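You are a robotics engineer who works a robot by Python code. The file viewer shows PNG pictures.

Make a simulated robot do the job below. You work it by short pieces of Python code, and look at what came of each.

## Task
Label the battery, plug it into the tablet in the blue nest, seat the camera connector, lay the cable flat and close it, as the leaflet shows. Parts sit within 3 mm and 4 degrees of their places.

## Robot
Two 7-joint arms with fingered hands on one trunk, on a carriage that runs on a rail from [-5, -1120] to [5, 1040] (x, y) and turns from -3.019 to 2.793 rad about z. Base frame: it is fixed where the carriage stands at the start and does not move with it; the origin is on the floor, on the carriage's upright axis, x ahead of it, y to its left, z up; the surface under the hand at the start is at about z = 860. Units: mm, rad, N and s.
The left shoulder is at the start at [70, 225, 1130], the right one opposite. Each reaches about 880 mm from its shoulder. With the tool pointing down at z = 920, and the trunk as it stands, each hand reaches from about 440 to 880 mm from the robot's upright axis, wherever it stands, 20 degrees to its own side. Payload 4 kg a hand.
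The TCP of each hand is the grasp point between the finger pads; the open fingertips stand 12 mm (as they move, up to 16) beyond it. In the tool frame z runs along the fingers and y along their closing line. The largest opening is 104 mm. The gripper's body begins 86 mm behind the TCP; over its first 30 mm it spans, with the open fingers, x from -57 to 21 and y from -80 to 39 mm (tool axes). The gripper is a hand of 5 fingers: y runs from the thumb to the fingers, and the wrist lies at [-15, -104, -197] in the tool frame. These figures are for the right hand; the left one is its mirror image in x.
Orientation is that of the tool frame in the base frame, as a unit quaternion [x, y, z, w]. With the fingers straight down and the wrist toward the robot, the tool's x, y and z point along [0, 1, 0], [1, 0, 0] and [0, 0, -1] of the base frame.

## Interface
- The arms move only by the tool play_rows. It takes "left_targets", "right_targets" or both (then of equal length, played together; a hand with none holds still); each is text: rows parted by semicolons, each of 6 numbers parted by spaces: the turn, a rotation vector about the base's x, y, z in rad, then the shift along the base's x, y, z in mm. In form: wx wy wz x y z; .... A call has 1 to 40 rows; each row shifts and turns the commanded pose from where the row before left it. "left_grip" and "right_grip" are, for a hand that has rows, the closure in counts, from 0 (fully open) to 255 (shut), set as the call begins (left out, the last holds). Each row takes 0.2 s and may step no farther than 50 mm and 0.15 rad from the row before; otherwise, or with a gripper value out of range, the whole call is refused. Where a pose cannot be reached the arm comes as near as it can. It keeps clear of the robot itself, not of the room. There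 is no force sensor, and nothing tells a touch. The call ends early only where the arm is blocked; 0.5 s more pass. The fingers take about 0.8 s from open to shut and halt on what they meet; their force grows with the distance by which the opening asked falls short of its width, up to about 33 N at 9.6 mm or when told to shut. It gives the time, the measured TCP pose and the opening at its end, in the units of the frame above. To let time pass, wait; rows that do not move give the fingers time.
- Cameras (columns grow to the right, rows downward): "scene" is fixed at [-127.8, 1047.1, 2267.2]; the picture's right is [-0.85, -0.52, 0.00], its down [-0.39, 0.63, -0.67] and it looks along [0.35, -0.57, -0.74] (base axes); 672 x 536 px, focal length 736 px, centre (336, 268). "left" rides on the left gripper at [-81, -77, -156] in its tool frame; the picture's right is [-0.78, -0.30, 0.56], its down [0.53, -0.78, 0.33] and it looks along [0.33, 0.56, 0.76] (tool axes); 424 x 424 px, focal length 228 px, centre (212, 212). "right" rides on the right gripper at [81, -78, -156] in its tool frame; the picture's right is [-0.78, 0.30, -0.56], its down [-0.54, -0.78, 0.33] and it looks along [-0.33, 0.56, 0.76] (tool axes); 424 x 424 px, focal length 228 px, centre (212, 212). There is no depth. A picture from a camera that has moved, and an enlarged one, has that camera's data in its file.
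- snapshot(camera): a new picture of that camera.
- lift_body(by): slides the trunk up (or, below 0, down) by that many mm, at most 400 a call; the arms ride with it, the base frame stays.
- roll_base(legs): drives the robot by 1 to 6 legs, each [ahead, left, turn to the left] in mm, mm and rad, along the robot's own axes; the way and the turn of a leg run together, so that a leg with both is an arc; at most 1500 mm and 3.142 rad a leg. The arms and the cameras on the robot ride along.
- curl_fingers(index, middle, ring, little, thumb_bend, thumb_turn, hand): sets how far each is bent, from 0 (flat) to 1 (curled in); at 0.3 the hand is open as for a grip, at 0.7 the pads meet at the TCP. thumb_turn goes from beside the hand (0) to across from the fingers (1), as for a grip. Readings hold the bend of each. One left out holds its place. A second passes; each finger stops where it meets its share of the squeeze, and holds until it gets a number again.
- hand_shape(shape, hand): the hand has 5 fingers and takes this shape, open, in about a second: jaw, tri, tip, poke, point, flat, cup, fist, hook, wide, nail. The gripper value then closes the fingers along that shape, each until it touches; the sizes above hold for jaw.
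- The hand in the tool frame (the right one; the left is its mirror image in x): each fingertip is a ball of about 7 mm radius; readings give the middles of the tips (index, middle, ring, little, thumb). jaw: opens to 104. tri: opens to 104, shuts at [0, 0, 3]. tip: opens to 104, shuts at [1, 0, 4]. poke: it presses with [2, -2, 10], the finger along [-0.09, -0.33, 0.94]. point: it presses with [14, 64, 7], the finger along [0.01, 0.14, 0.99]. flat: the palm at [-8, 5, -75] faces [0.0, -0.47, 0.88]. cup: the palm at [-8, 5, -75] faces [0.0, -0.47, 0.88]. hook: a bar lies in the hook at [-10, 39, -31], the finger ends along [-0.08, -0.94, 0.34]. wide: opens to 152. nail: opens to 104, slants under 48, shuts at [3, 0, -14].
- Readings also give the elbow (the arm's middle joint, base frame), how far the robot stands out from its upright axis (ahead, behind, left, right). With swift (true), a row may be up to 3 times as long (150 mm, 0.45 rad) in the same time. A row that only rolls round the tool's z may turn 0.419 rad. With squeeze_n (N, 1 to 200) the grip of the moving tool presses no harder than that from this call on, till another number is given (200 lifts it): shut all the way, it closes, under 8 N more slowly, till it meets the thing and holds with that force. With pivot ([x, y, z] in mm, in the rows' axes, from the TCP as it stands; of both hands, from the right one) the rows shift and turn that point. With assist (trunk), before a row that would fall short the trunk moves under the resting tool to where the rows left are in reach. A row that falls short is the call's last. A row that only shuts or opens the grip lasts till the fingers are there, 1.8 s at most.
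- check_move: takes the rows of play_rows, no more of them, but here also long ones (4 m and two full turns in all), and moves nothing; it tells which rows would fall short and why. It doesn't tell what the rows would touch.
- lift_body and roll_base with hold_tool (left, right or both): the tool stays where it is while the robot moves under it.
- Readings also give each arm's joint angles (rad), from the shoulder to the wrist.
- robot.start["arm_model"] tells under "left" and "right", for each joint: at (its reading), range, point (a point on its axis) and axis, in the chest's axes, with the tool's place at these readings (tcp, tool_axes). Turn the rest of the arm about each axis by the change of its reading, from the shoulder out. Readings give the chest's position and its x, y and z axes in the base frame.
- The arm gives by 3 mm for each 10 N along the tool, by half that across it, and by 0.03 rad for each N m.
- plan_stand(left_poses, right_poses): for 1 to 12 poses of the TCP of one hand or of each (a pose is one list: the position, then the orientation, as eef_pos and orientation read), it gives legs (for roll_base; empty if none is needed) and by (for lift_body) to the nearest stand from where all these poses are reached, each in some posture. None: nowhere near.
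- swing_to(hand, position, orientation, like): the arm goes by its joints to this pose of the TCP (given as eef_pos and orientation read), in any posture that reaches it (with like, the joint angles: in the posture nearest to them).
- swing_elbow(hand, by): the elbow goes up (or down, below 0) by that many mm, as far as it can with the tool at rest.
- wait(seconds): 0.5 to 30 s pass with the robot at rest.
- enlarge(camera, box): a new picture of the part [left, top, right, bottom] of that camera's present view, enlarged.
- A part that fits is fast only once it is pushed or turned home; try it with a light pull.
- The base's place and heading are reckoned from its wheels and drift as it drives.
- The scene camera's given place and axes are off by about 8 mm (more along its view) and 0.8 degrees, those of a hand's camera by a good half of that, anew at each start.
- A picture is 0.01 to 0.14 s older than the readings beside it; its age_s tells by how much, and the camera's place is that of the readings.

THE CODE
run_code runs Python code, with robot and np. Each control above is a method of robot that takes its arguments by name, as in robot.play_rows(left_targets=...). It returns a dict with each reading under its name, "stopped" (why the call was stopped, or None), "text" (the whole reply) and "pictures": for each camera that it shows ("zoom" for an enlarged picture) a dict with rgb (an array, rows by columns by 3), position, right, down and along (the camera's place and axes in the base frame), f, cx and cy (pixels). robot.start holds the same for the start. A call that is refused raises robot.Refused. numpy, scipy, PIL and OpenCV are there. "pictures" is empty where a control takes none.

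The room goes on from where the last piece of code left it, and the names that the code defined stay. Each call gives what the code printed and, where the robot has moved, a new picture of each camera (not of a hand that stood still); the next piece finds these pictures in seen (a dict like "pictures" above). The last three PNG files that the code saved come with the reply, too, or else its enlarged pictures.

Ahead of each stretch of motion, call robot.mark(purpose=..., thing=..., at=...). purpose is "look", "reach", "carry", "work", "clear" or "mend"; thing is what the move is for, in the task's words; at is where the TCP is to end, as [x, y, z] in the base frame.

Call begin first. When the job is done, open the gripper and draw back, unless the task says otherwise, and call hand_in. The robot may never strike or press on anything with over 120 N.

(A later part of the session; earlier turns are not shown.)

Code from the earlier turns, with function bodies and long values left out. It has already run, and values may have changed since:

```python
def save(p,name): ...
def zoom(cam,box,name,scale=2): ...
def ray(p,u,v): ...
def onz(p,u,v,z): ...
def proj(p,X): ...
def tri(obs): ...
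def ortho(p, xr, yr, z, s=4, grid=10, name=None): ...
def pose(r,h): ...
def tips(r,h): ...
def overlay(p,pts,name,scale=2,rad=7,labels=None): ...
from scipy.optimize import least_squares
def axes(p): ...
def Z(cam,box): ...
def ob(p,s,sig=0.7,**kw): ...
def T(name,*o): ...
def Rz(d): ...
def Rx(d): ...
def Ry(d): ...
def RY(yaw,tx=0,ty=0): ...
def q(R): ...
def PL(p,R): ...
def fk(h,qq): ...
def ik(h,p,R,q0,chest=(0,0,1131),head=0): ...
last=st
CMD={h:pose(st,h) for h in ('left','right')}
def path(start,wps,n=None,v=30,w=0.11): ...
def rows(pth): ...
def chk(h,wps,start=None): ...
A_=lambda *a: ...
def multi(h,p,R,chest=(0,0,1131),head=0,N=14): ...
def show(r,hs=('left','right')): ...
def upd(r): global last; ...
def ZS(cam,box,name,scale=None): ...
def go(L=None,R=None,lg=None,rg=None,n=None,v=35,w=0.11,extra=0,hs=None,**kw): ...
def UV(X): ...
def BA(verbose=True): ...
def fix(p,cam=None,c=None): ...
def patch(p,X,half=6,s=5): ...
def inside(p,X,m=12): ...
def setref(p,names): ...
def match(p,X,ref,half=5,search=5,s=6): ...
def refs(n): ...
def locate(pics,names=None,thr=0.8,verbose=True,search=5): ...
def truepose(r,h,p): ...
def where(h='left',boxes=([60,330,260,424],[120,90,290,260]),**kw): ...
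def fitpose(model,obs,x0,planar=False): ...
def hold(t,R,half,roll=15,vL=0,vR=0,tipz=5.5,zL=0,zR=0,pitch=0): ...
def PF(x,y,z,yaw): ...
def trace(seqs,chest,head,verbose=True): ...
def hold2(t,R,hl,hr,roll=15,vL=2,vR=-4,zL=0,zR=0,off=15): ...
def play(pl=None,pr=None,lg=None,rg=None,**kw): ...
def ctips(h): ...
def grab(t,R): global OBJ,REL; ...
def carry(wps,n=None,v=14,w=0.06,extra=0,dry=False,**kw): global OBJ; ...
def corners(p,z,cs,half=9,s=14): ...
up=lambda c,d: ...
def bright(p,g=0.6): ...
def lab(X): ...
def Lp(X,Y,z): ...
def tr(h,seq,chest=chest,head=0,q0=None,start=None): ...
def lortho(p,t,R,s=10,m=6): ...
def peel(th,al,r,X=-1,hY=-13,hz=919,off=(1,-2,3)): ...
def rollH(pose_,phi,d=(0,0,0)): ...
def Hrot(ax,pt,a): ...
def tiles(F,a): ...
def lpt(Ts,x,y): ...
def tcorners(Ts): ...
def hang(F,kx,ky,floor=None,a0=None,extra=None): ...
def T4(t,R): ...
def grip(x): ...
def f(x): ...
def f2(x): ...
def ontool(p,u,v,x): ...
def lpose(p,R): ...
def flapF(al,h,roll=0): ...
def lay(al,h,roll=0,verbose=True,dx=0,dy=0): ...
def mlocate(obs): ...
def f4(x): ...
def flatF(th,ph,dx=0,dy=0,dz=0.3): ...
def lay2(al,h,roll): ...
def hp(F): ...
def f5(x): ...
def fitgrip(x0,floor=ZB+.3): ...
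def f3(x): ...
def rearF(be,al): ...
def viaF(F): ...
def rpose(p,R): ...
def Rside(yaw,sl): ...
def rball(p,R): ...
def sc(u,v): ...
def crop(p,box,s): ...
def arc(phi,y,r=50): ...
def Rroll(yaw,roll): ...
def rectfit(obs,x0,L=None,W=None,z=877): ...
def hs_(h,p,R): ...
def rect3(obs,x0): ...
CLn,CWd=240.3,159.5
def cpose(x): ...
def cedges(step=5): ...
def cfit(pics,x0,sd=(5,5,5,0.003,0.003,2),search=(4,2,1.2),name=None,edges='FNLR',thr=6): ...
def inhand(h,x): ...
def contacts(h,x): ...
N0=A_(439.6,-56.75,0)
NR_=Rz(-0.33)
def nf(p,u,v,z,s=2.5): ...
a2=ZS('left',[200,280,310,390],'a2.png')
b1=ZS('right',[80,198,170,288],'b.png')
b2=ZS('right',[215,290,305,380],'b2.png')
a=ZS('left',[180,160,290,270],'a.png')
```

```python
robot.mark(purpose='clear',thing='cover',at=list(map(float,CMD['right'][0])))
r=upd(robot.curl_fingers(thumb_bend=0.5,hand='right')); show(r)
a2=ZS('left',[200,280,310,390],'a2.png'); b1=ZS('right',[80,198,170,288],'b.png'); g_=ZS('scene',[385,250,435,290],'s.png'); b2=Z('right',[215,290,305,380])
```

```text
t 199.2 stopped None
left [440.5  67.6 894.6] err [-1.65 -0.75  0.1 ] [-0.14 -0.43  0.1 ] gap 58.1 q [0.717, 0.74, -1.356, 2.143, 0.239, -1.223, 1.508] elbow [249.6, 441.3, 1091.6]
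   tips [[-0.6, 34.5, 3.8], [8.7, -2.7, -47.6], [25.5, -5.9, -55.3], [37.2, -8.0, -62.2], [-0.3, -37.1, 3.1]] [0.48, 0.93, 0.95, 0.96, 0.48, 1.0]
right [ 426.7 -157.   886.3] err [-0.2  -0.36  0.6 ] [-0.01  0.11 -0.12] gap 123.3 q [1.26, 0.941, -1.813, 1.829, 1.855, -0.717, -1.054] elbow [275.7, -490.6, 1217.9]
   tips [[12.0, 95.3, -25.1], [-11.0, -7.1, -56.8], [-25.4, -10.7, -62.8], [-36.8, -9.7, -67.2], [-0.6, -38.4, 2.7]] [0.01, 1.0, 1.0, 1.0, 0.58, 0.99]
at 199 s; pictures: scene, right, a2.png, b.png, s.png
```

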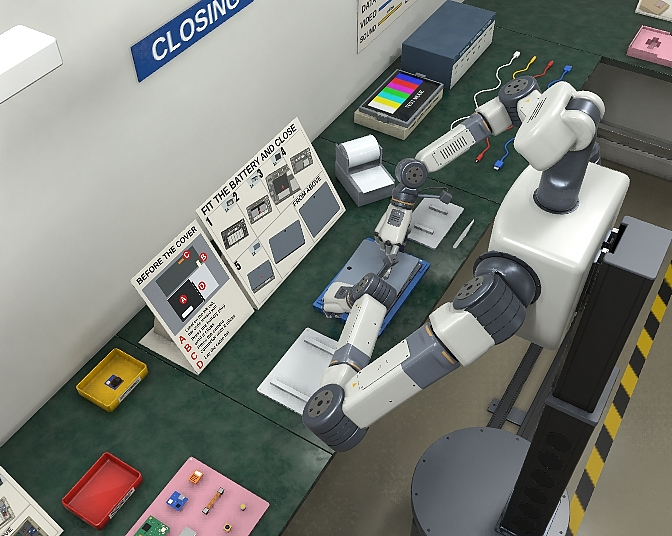

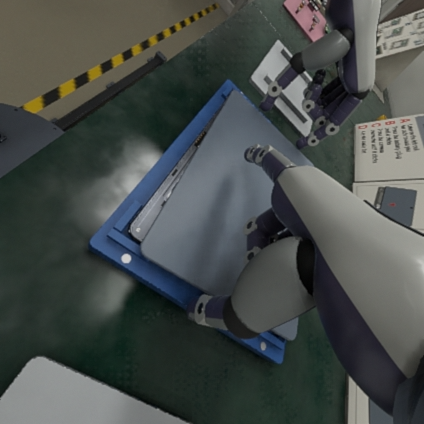

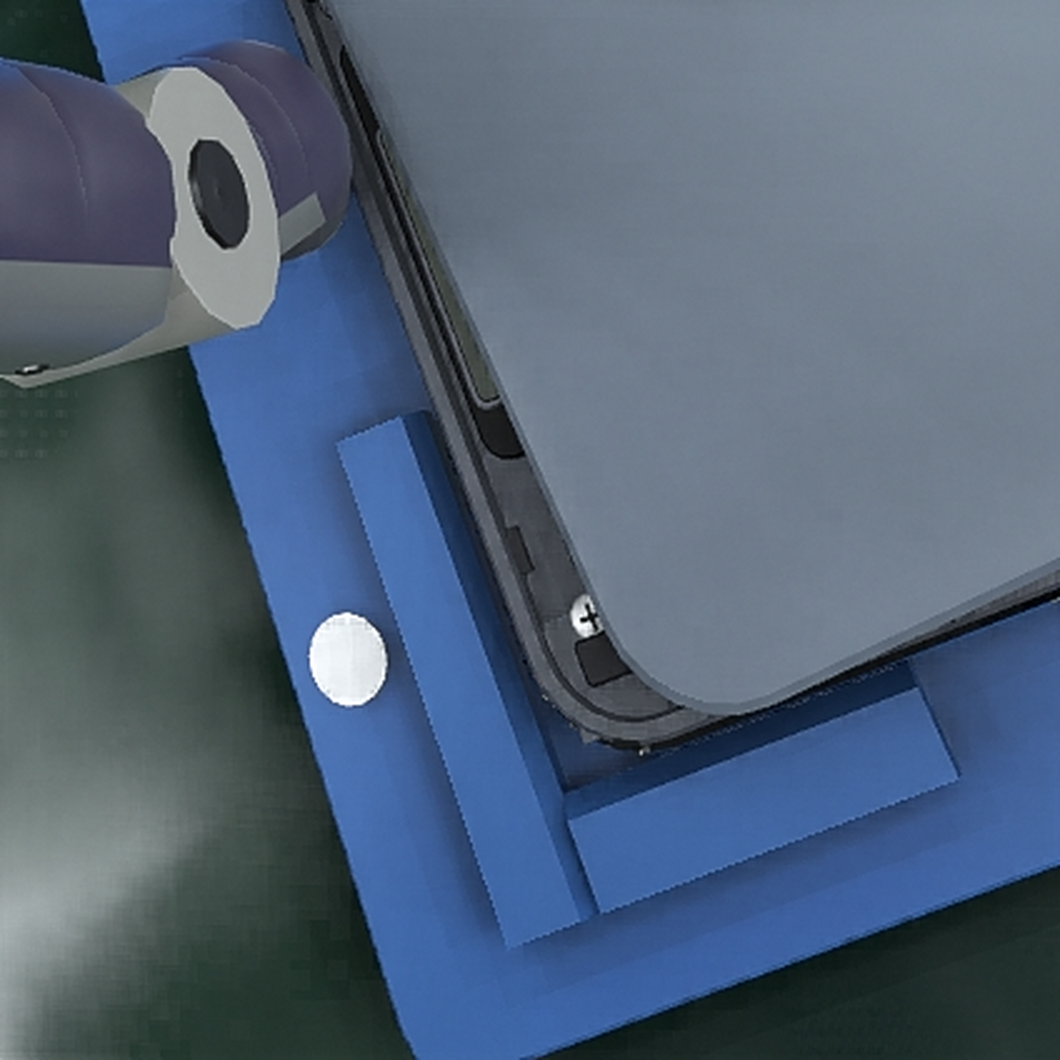

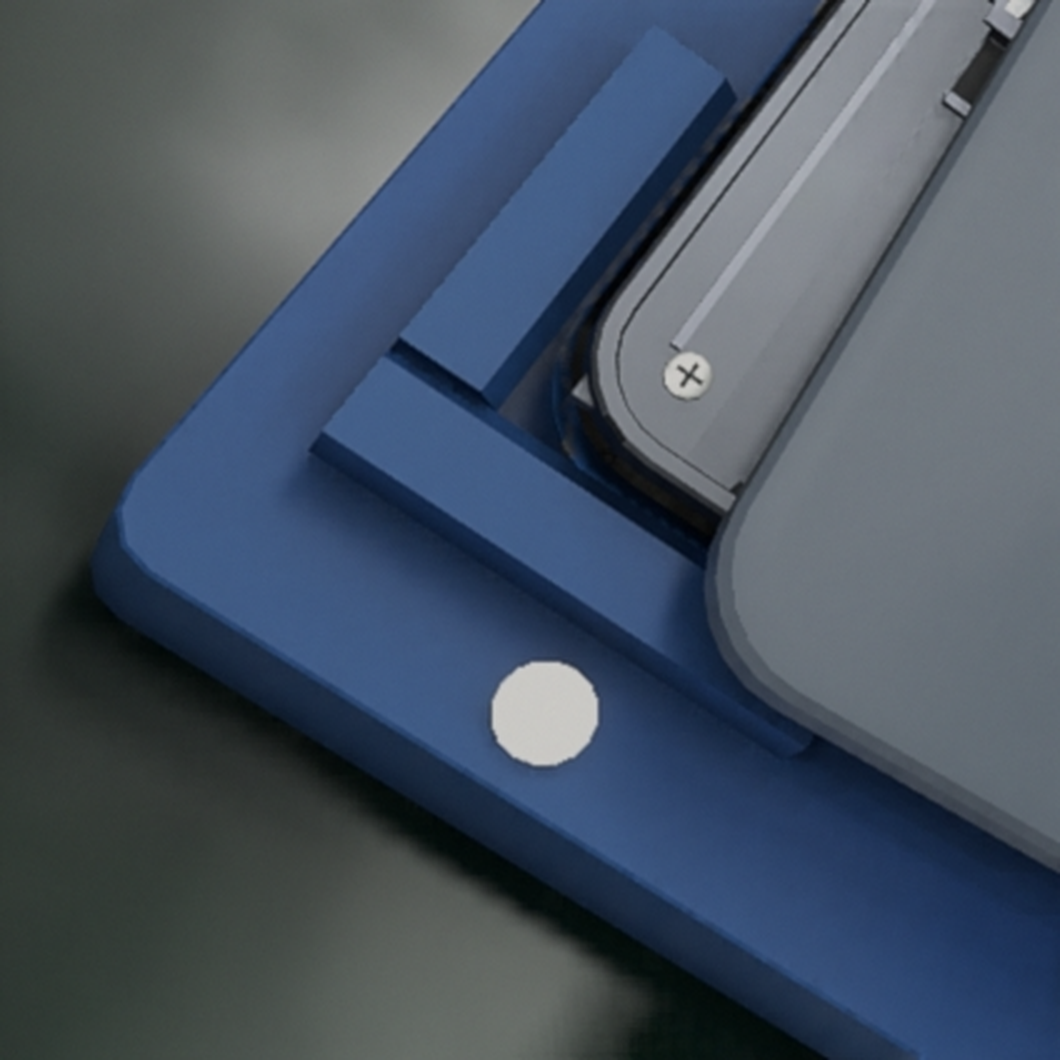

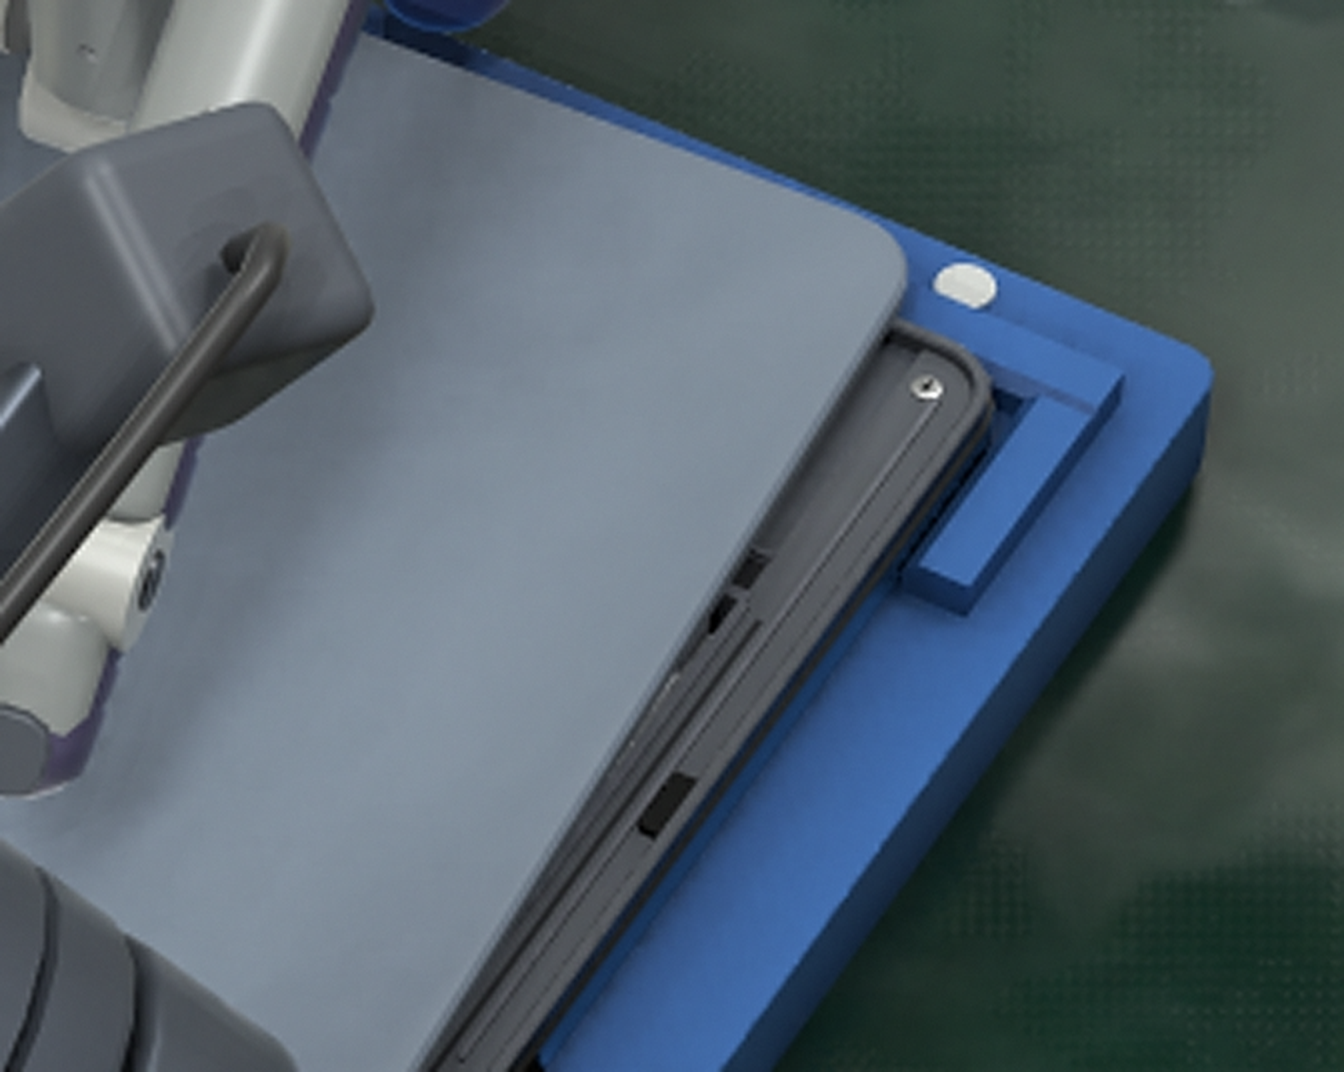

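```python
a=ZS('left',[180,160,290,270],'a.png'); b2=ZS('right',[225,285,315,375],'b2.png'); g2_=ZS('scene',[305,235,435,339],'s.png')
```

```text
at 199 s; pictures: a.png, b2.png, s.png
```

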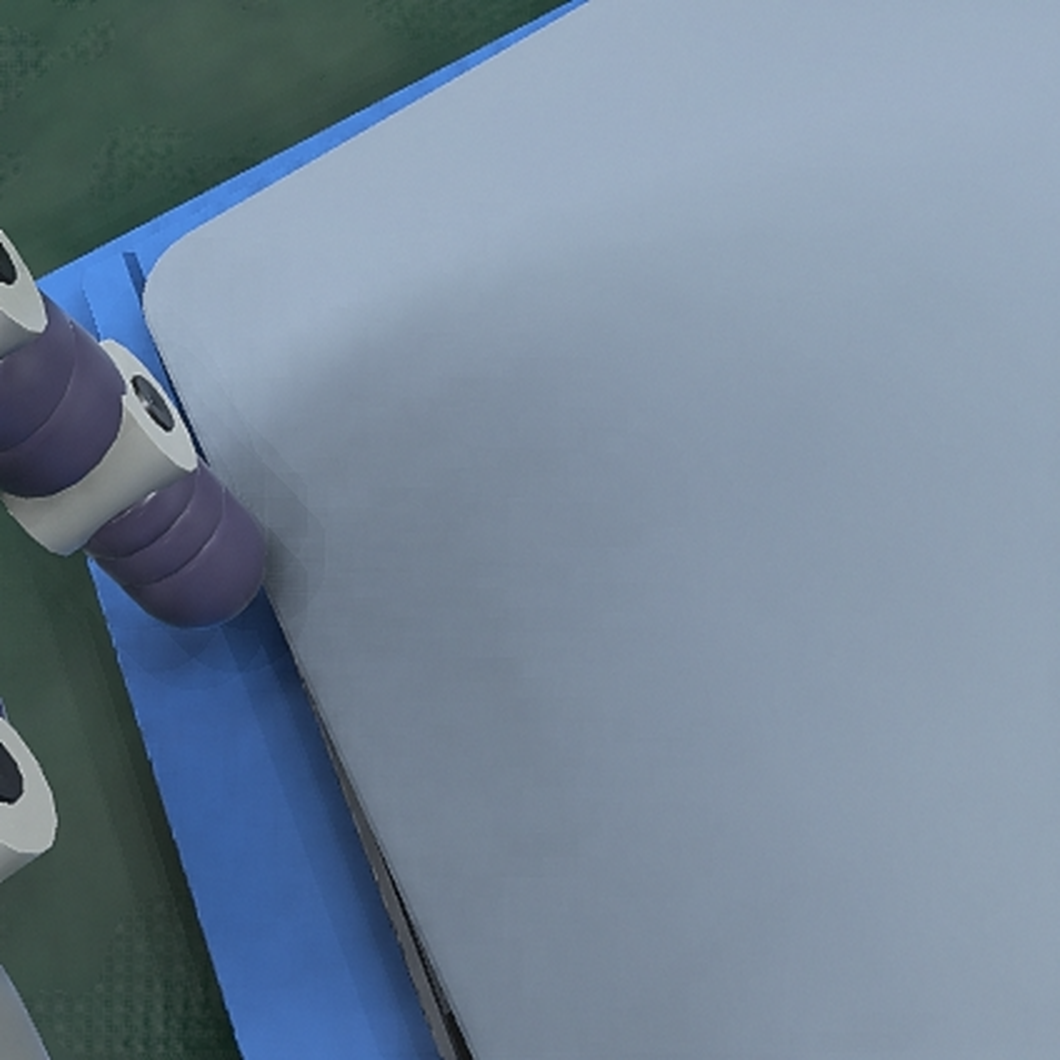

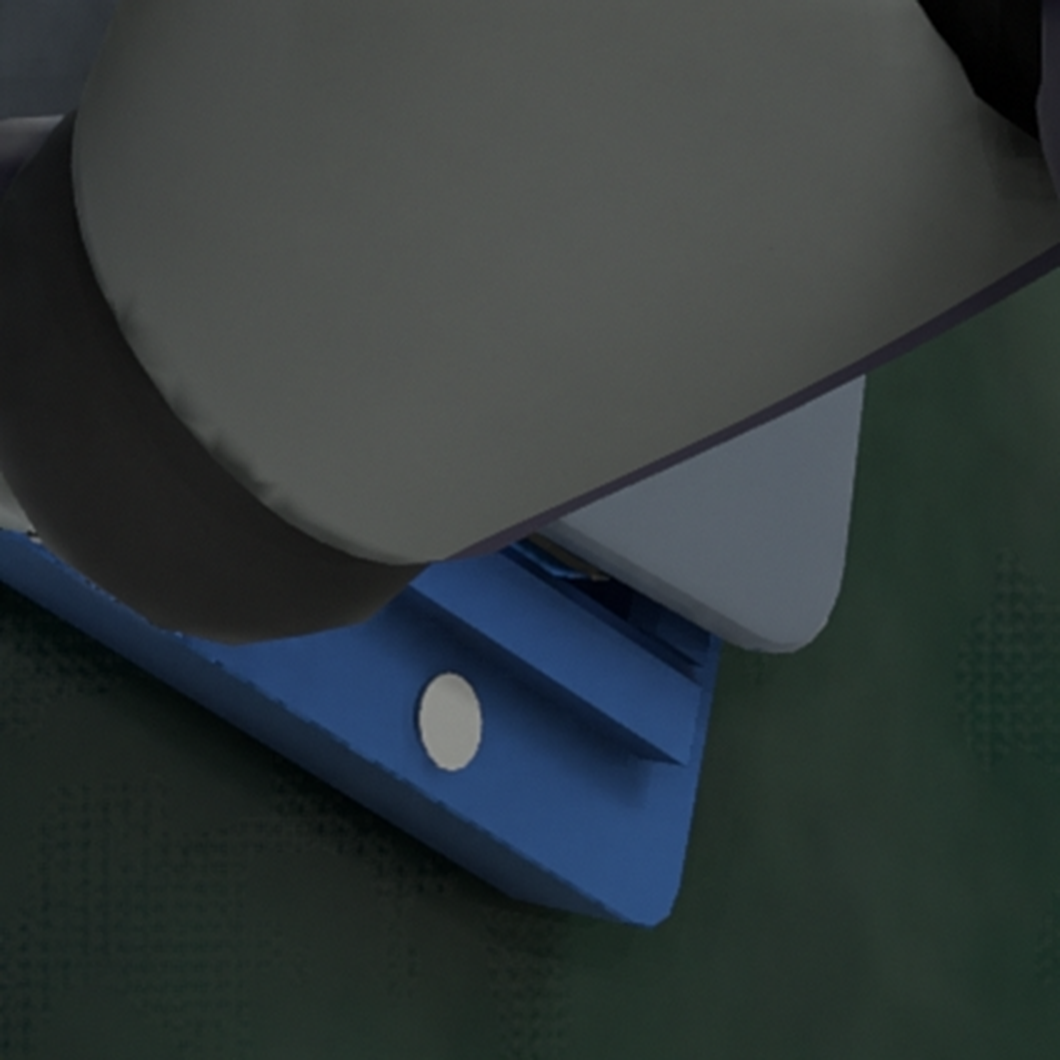

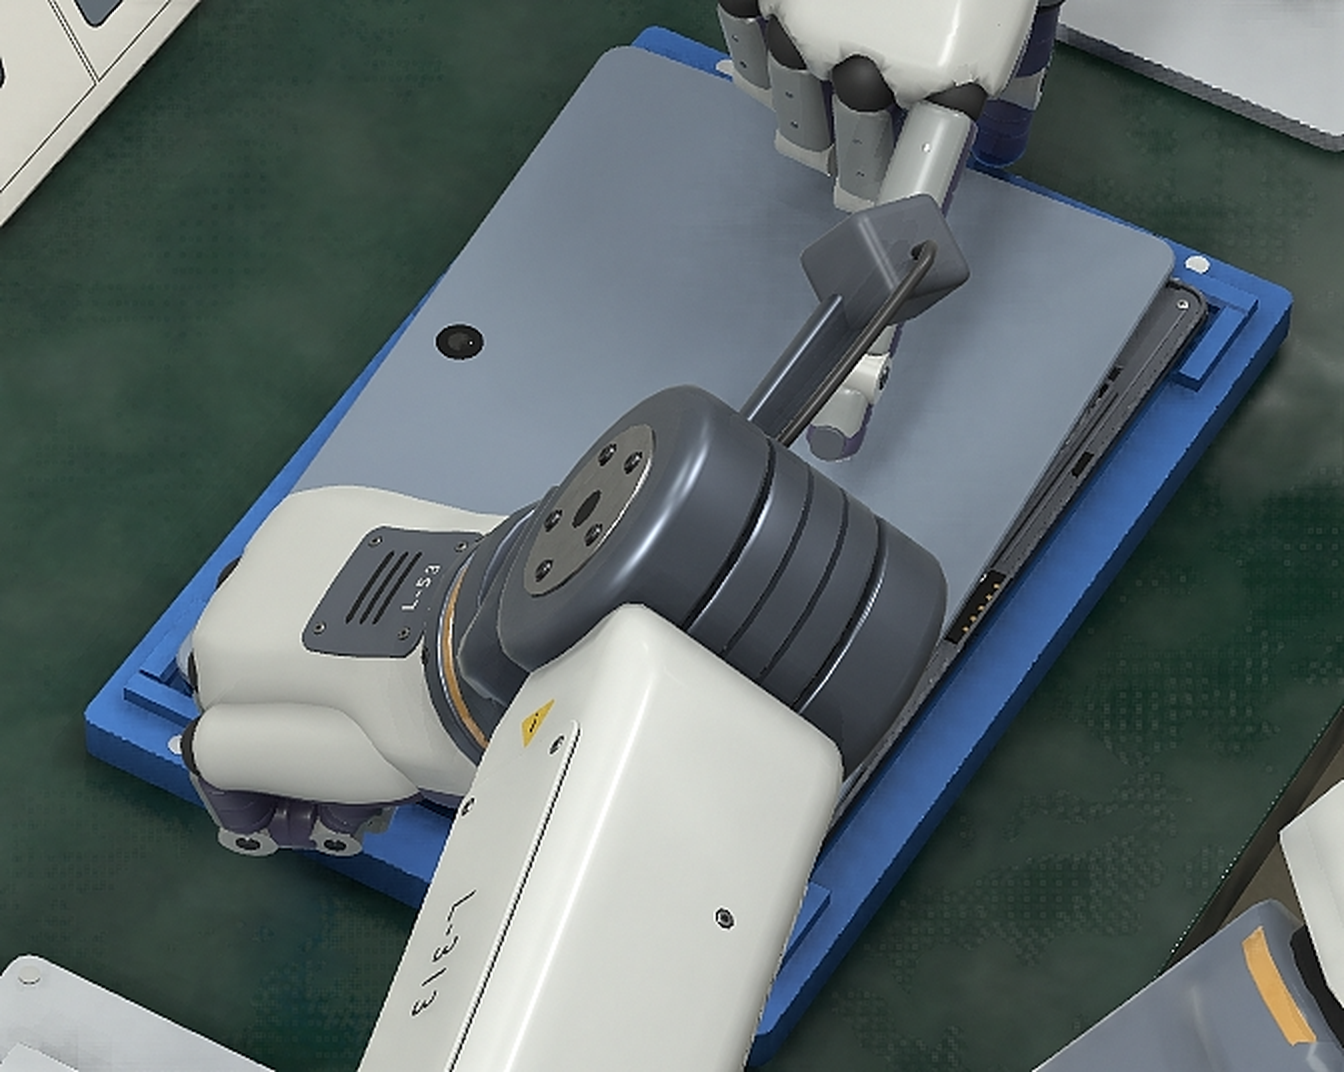

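```python
mlocate([(a2,2.5,{'ndotNL':(348,659),'NLsi':(402,416),'NLso':(337,442),'NLco':(511,949),'NLci':(582,921),'NLli':(569,822),'NLlo':(602,913),'NLeo':(959,775),'NLei':(919,685)}),(a,2.5,{'FLci':(124,253)})])
mlocate([(b1,2.5,{'ndotNR':(545,713),'NRco':(322,431),'NRci':(386,355),'NRlo':(403,336),'NRli':(484,389),'NRei':(727,78),'NReo':(654,27)}),(b2,2.5,{'ndotFR':(450,722),'FRco':(685,764),'FRci':(700,682)})])
def efit(obs,x0,sd=(10,10,5,0.05,0.05,10)):
    """obs (pic,scale,edge,u,v,zlocal)"""
    x0=np.array(x0,float)
    def f(x):
        t,R=cpose(x); out=[]
        for p,s,e,u,v,zl in obs:
            o,d=ray(fix(p),u/s,v/s); X={'F':A_(CWd/2,0,zl),'N':A_(-CWd/2,0,zl),'L':A_(0,CLn/2,zl),'R':A_(0,-CLn/2,zl)}[e]; tg_=R[:,1] if e in 'FN' else R[:,0]
            n=np.cross(d,tg_); n/=np.linalg.norm(n); out.append((t+R@X-o)@n/0.3)
        return np.concatenate([out,(x-x0)/np.array(sd)])
    s_=least_squares(f,x0,loss='soft_l1',x_scale=sd); x=s_.x; t,R=cpose(x)
    print('cover',x[:3].round(2),'tilt',np.degrees(x[3:5]).round(2),'yaw',round(x[5],2),(s_.fun[:len(obs)]*0.3).round(1))
    print(' NL,NR,FL,FR',[(NR_.T@(t+R@A_(sx*CWd/2,sy*CLn/2,0)-N0)).round(1).tolist() for sx in (-1,1) for sy in (1,-1)]); return x
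xc=efit([(a2,2.5,'L',322,0,-1),(a2,2.5,'L',608,632,-1),(a2,2.5,'N',800,697,-3.2),(a2,2.5,'N',1060,572,-3.2),(a,2.5,'L',150,335,-1),(a,2.5,'L',475,1060,-1),(a,2.5,'F',190,232,-1),(a,2.5,'F',590,0,-1),
 (b1,2.5,'N',735,500,-3.2),(b1,2.5,'N',1040,0,-3.2),(b1,2.5,'R',790,722,-3.2),(b1,2.5,'R',1060,875,-3.2),(b2,2.5,'R',620,580,-3.2),(b2,2.5,'R',735,645,-3.2),(b2,2.5,'F',843,570,-1),(b2,2.5,'F',866,378,-1),
 (g_,2,'R',365,35,-1),(g_,2,'R',865,215,-1),(g_,2,'N',888,330,-3.2),(g_,2,'N',425,1072,-3.2),(g2_,2,'F',603,57,-1),(g2_,2,'F',292,490,-1)],[447,-60,883,0,0,4])
show(last); print(tips(last,'left')[[0,4]],tips(last,'right')[4],ctips('left')[[0,4]],ctips('right')[4])
```

```text
[-0.03 -0.02  0.05] [-0.67 -0.22  0.06] [ 0.9  0.6  0.8 -0.5 -1.1  1.  -2.9 -0.3  1.2 -1.  -1.3 -2.1 -0.1  1.1  1.8  2.7 -0.3 -0.7 -0.1  0.1 -0.1 -0.   0.1 -0.5 -0.2  0. ]
[ 0.27 -0.1   0.23] [0.73 1.99 1.28] [ 0.6 -0.5  0.3  0.8  0.3 -0.7 -2.8 -0.  -0.7  2.4  0.9  0.5 -0.1 -1.8  1.1 -2.7 -0.4  0.8 -0.6  0.3  0.8 -0.3  0.7  0.5  1.4  0.9]
cover [445.76 -60.51 883.33] tilt [ 0.28 -0.47] yaw 3.16 [ 0.4  0.2  0.1  0.   0.1  0.1  0.2  0.1  0.1 -0.2 -0.1 -0.  -0.5 -0.4 -0.1 -0.2  0.3 -0.2  0.1  0.2 -0.  -0.3]
 NL,NR,FL,FR [[-80.7, 111.3, 883.2], [-66.1, -128.5, 882.1], [78.5, 121.1, 884.5], [93.1, -118.8, 883.5]]
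t 199.2 stopped None
left [440.5  67.6 894.6] err [-1.65 -0.75  0.1 ] [-0.14 -0.43  0.1 ] gap 58.1 q [0.717, 0.74, -1.356, 2.143, 0.239, -1.223, 1.508] elbow [249.6, 441.3, 1091.6]
   tips [[-0.6, 34.5, 3.8], [8.7, -2.7, -47.6], [25.5, -5.9, -55.3], [37.2, -8.0, -62.2], [-0.3, -37.1, 3.1]] [0.48, 0.93, 0.95, 0.96, 0.48, 1.0]
right [ 426.7 -157.   886.3] err [-0.2  -0.36  0.6 ] [-0.01  0.11 -0.12] gap 123.3 q [1.26, 0.941, -1.813, 1.829, 1.855, -0.717, -1.054] elbow [275.7, -490.6, 1217.9]
   tips [[12.0, 95.3, -25.1], [-11.0, -7.1, -56.8], [-25.4, -10.7, -62.8], [-36.8, -9.7, -67.2], [-0.6, -38.4, 2.7]] [0.01, 1.0, 1.0, 1.0, 0.58, 0.99]
[[475.    65.58 891.32]
 [403.41  67.1  891.39]] [ 430.59 -195.21  883.6 ] [[476.62  66.28 890.96]
 [405.04  67.93 891.56]] [ 430.88 -194.84  883.  ]
at 199 s; pictures: none, as the robot has not moved
```

```python
l0_=CMD['left']; r0_=CMD['right']
robot.mark(purpose='mend',thing='cover',at=list(map(float,r0_[0]+A_(10,35,7.8))))
r=go(L=[up(l0_,(0,0.5,3.5))+(3,),up(l0_,(0,-10,5))+(6,),up(l0_,(0,-20,3.5))+(6,),up(l0_,(0,-20,-0.8))+(2,)],R=[up(r0_,(0,-1,13))+(8,),up(r0_,(5,16,17))+(12,),up(r0_,(12,35,13))+(10,),up(r0_,(12,35,7.8))+(2.5,)],squeeze_n=30); print(r['chest axes'])
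a2=ZS('left',[160,270,300,410],'a2.png'); b1=ZS('right',[90,230,230,370],'b.png'); g_=ZS('scene',[385,250,435,290],'s.png')
```

```text
rows 10
t 201.7 stopped None
left [442.6  46.3 896.3] err [ 0.45 -2.05  2.6 ] [-0.22 -0.03  0.06] gap 57.5 q [0.735, 0.675, -1.37, 2.119, 0.239, -1.264, 1.52] elbow [258.7, 422.8, 1085.4]
   tips [[0.2, 34.9, 3.1], [8.7, -2.7, -47.6], [25.5, -5.9, -55.3], [37.2, -8.0, -62.2], [-1.0, -36.3, 3.0]] [0.48, 0.93, 0.95, 0.96, 0.47, 1.0]
right [ 440.3 -122.   895. ] err [ 1.4  -0.36  1.5 ] [-0.23 -0.01 -0.35] gap 119.5 q [1.297, 0.848, -1.824, 1.806, 1.829, -0.707, -0.958] elbow [300.0, -466.1, 1220.1]
   tips [[12.0, 95.3, -25.1], [-11.0, -7.1, -56.8], [-25.4, -10.7, -62.8], [-36.8, -9.7, -67.2], [0.1, -34.8, 3.4]] [0.01, 1.0, 1.0, 1.0, 0.58, 0.99]
[[1.0, 0.0001, 0.0006], [-0.0001, 1.0, -0.0002], [-0.0006, 0.0002, 1.0]]
at 202 s; pictures: scene, right, left, a2.png, b.png, s.png
```

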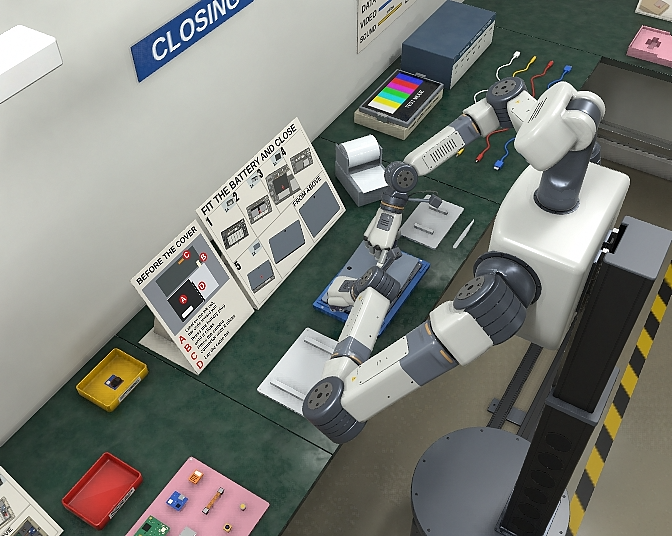

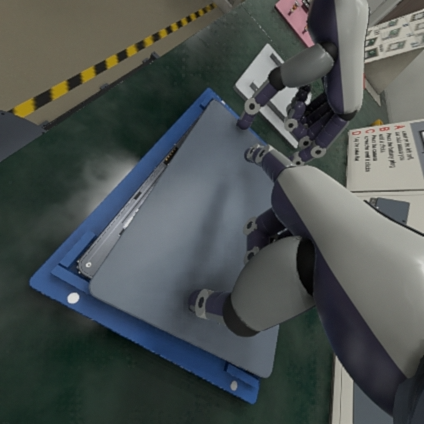

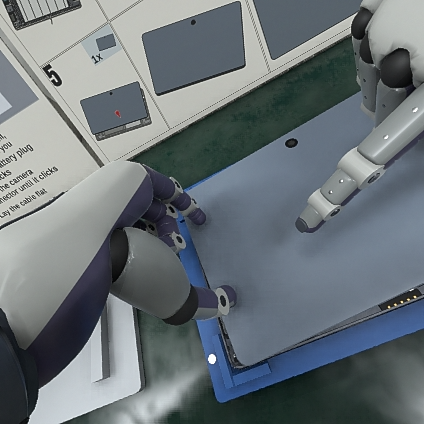

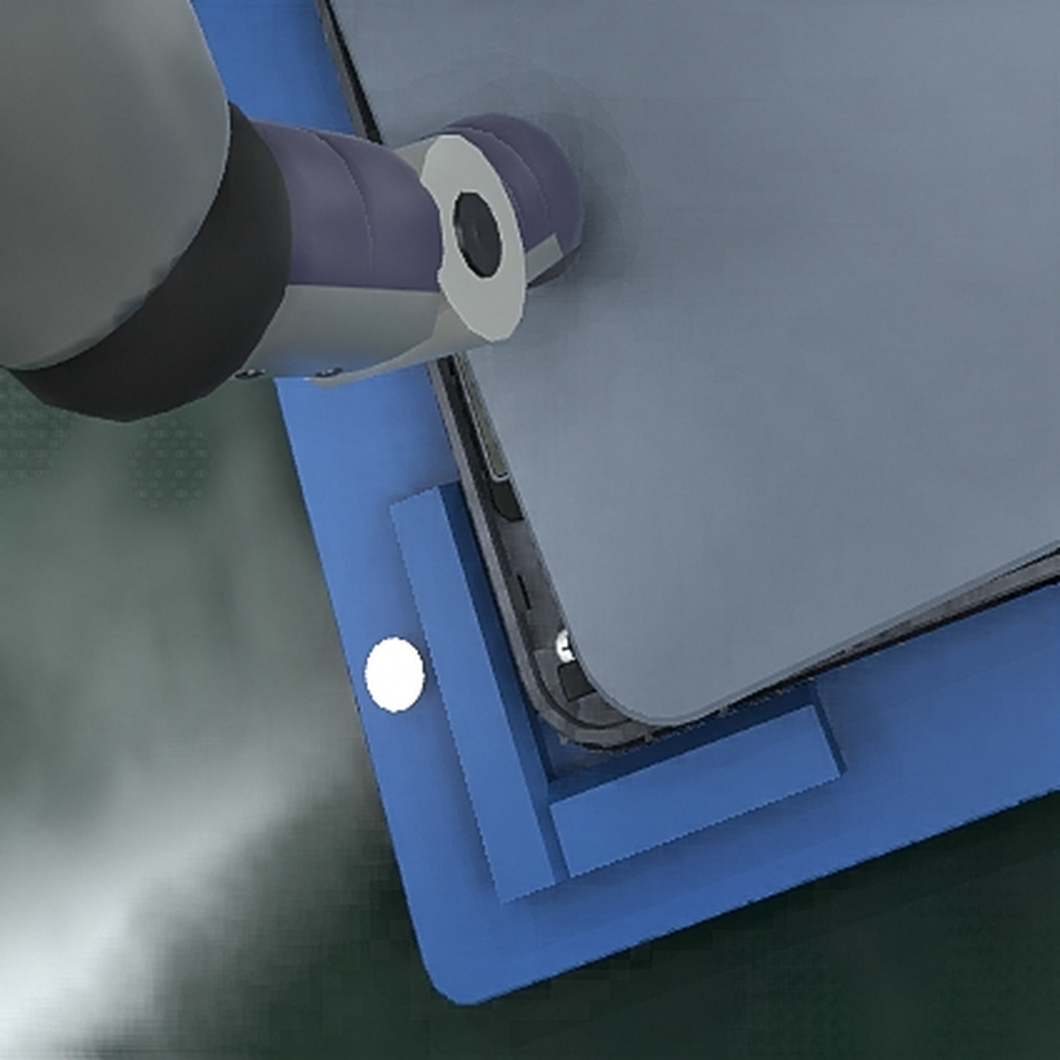

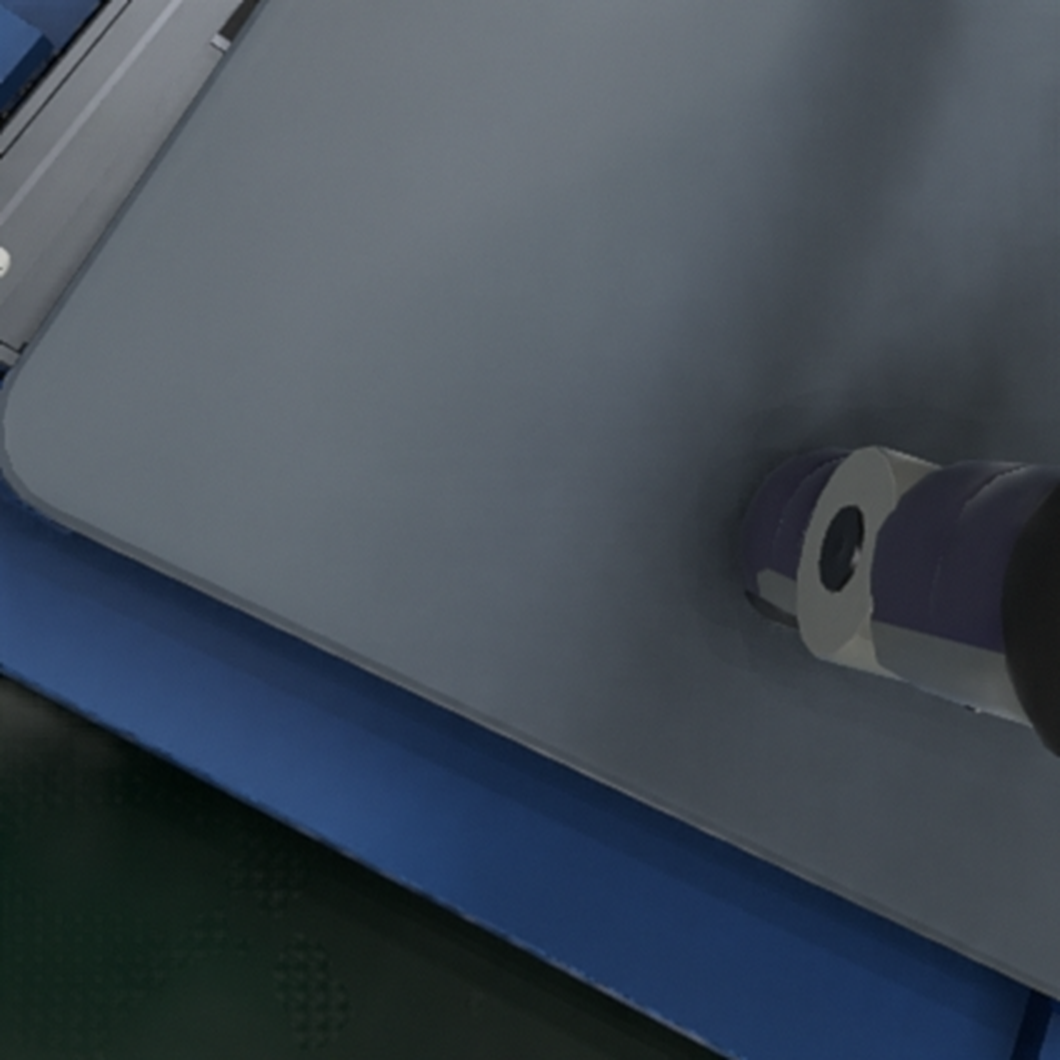

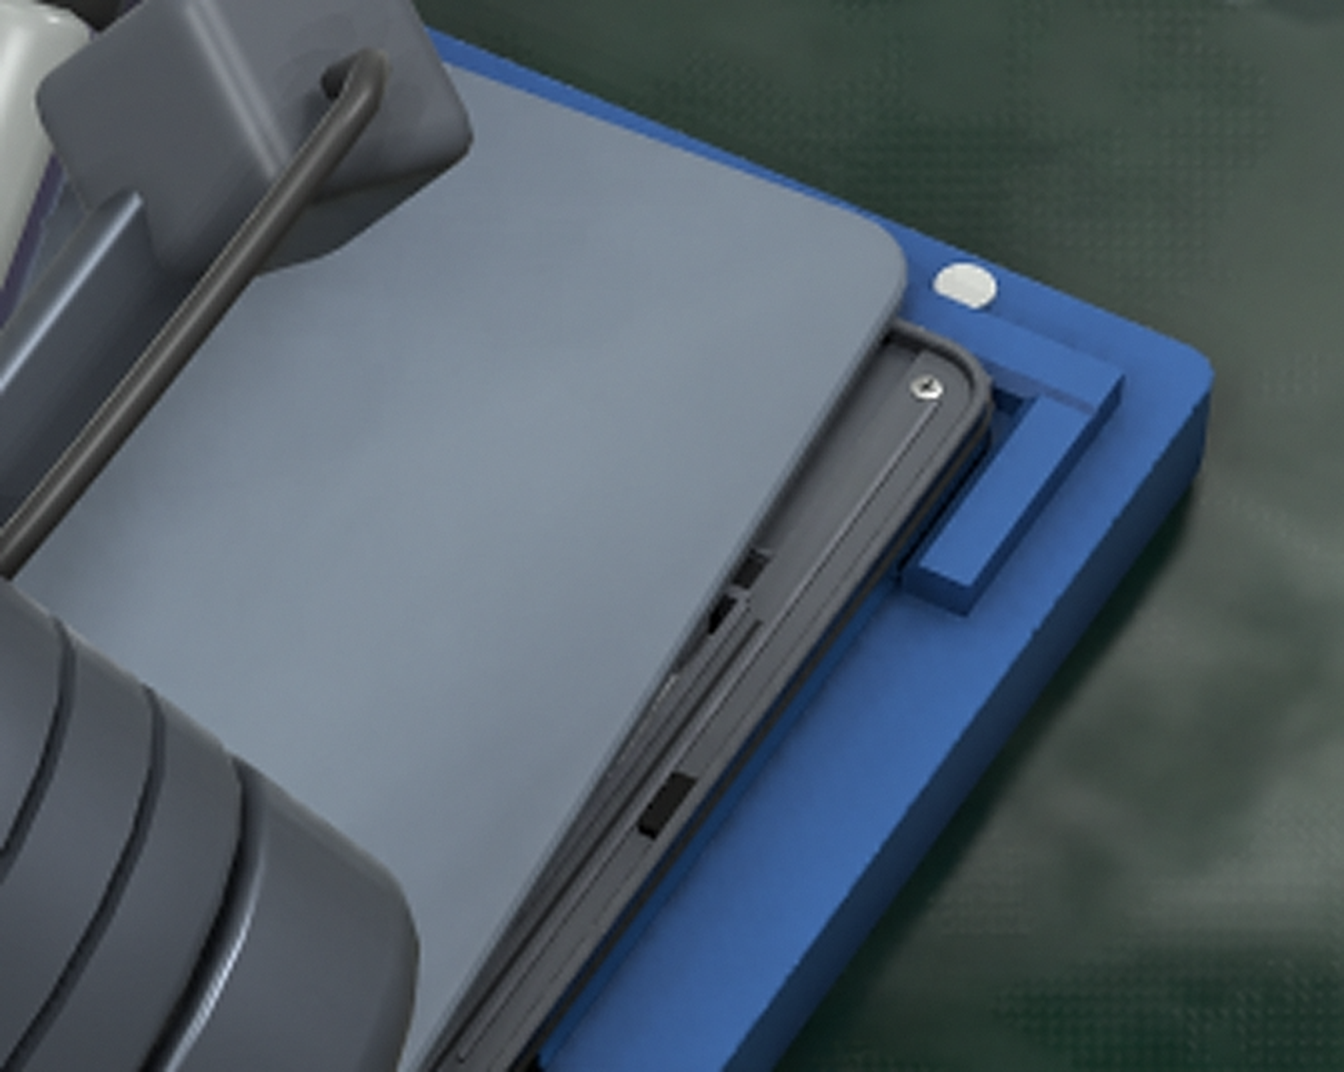

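```python
grab(A_(445.8,-60.5,883.3),Rz(3.16))
REL['left']=(REL['left'][0]+A_(0,0,1.3),REL['left'][1])
robot.mark(purpose='mend',thing='cover',at=list(map(float,CMD['right'][0]+A_(-10,4,0))))
r=carry([(A_(439.7,-56.8,883.3),Rz(-0.3))],n=7); print(r['chest axes'])
a2=ZS('left',[180,290,290,400],'a2.png'); b1=ZS('right',[35,225,135,325],'b.png'); g_=ZS('scene',[385,250,435,290],'s.png')
```

```text
t 203.6 stopped None
left [441.1  50.1 894.8] err [-1.53 -1.98 -0.2 ] [-0.14  0.14  0.15] gap 56.7 q [0.749, 0.703, -1.375, 2.119, 0.276, -1.204, 1.466] elbow [258.5, 432.4, 1091.2]
   tips [[0.2, 34.9, 3.1], [8.7, -2.7, -47.6], [25.5, -5.9, -55.3], [37.2, -8.0, -62.2], [0.5, -36.5, 3.0]] [0.48, 0.93, 0.95, 0.96, 0.48, 1.0]
right [ 427.4 -116.6  895.9] err [-1.72  0.81  2.4 ] [-0.    0.11  0.24] gap 118.5 q [1.304, 0.862, -1.848, 1.864, 1.749, -0.658, -0.831] elbow [297.7, -470.5, 1224.3]
   tips [[12.0, 95.3, -25.1], [-11.0, -7.1, -56.8], [-25.4, -10.7, -62.8], [-36.8, -9.7, -67.2], [2.8, -33.4, 4.3]] [0.01, 1.0, 1.0, 1.0, 0.55, 0.97]
[[1.0, 0.0, 0.0007], [0.0, 1.0, 0.0001], [-0.0007, -0.0001, 1.0]]
at 204 s; pictures: scene, right, left, a2.png, b.png, s.png
```

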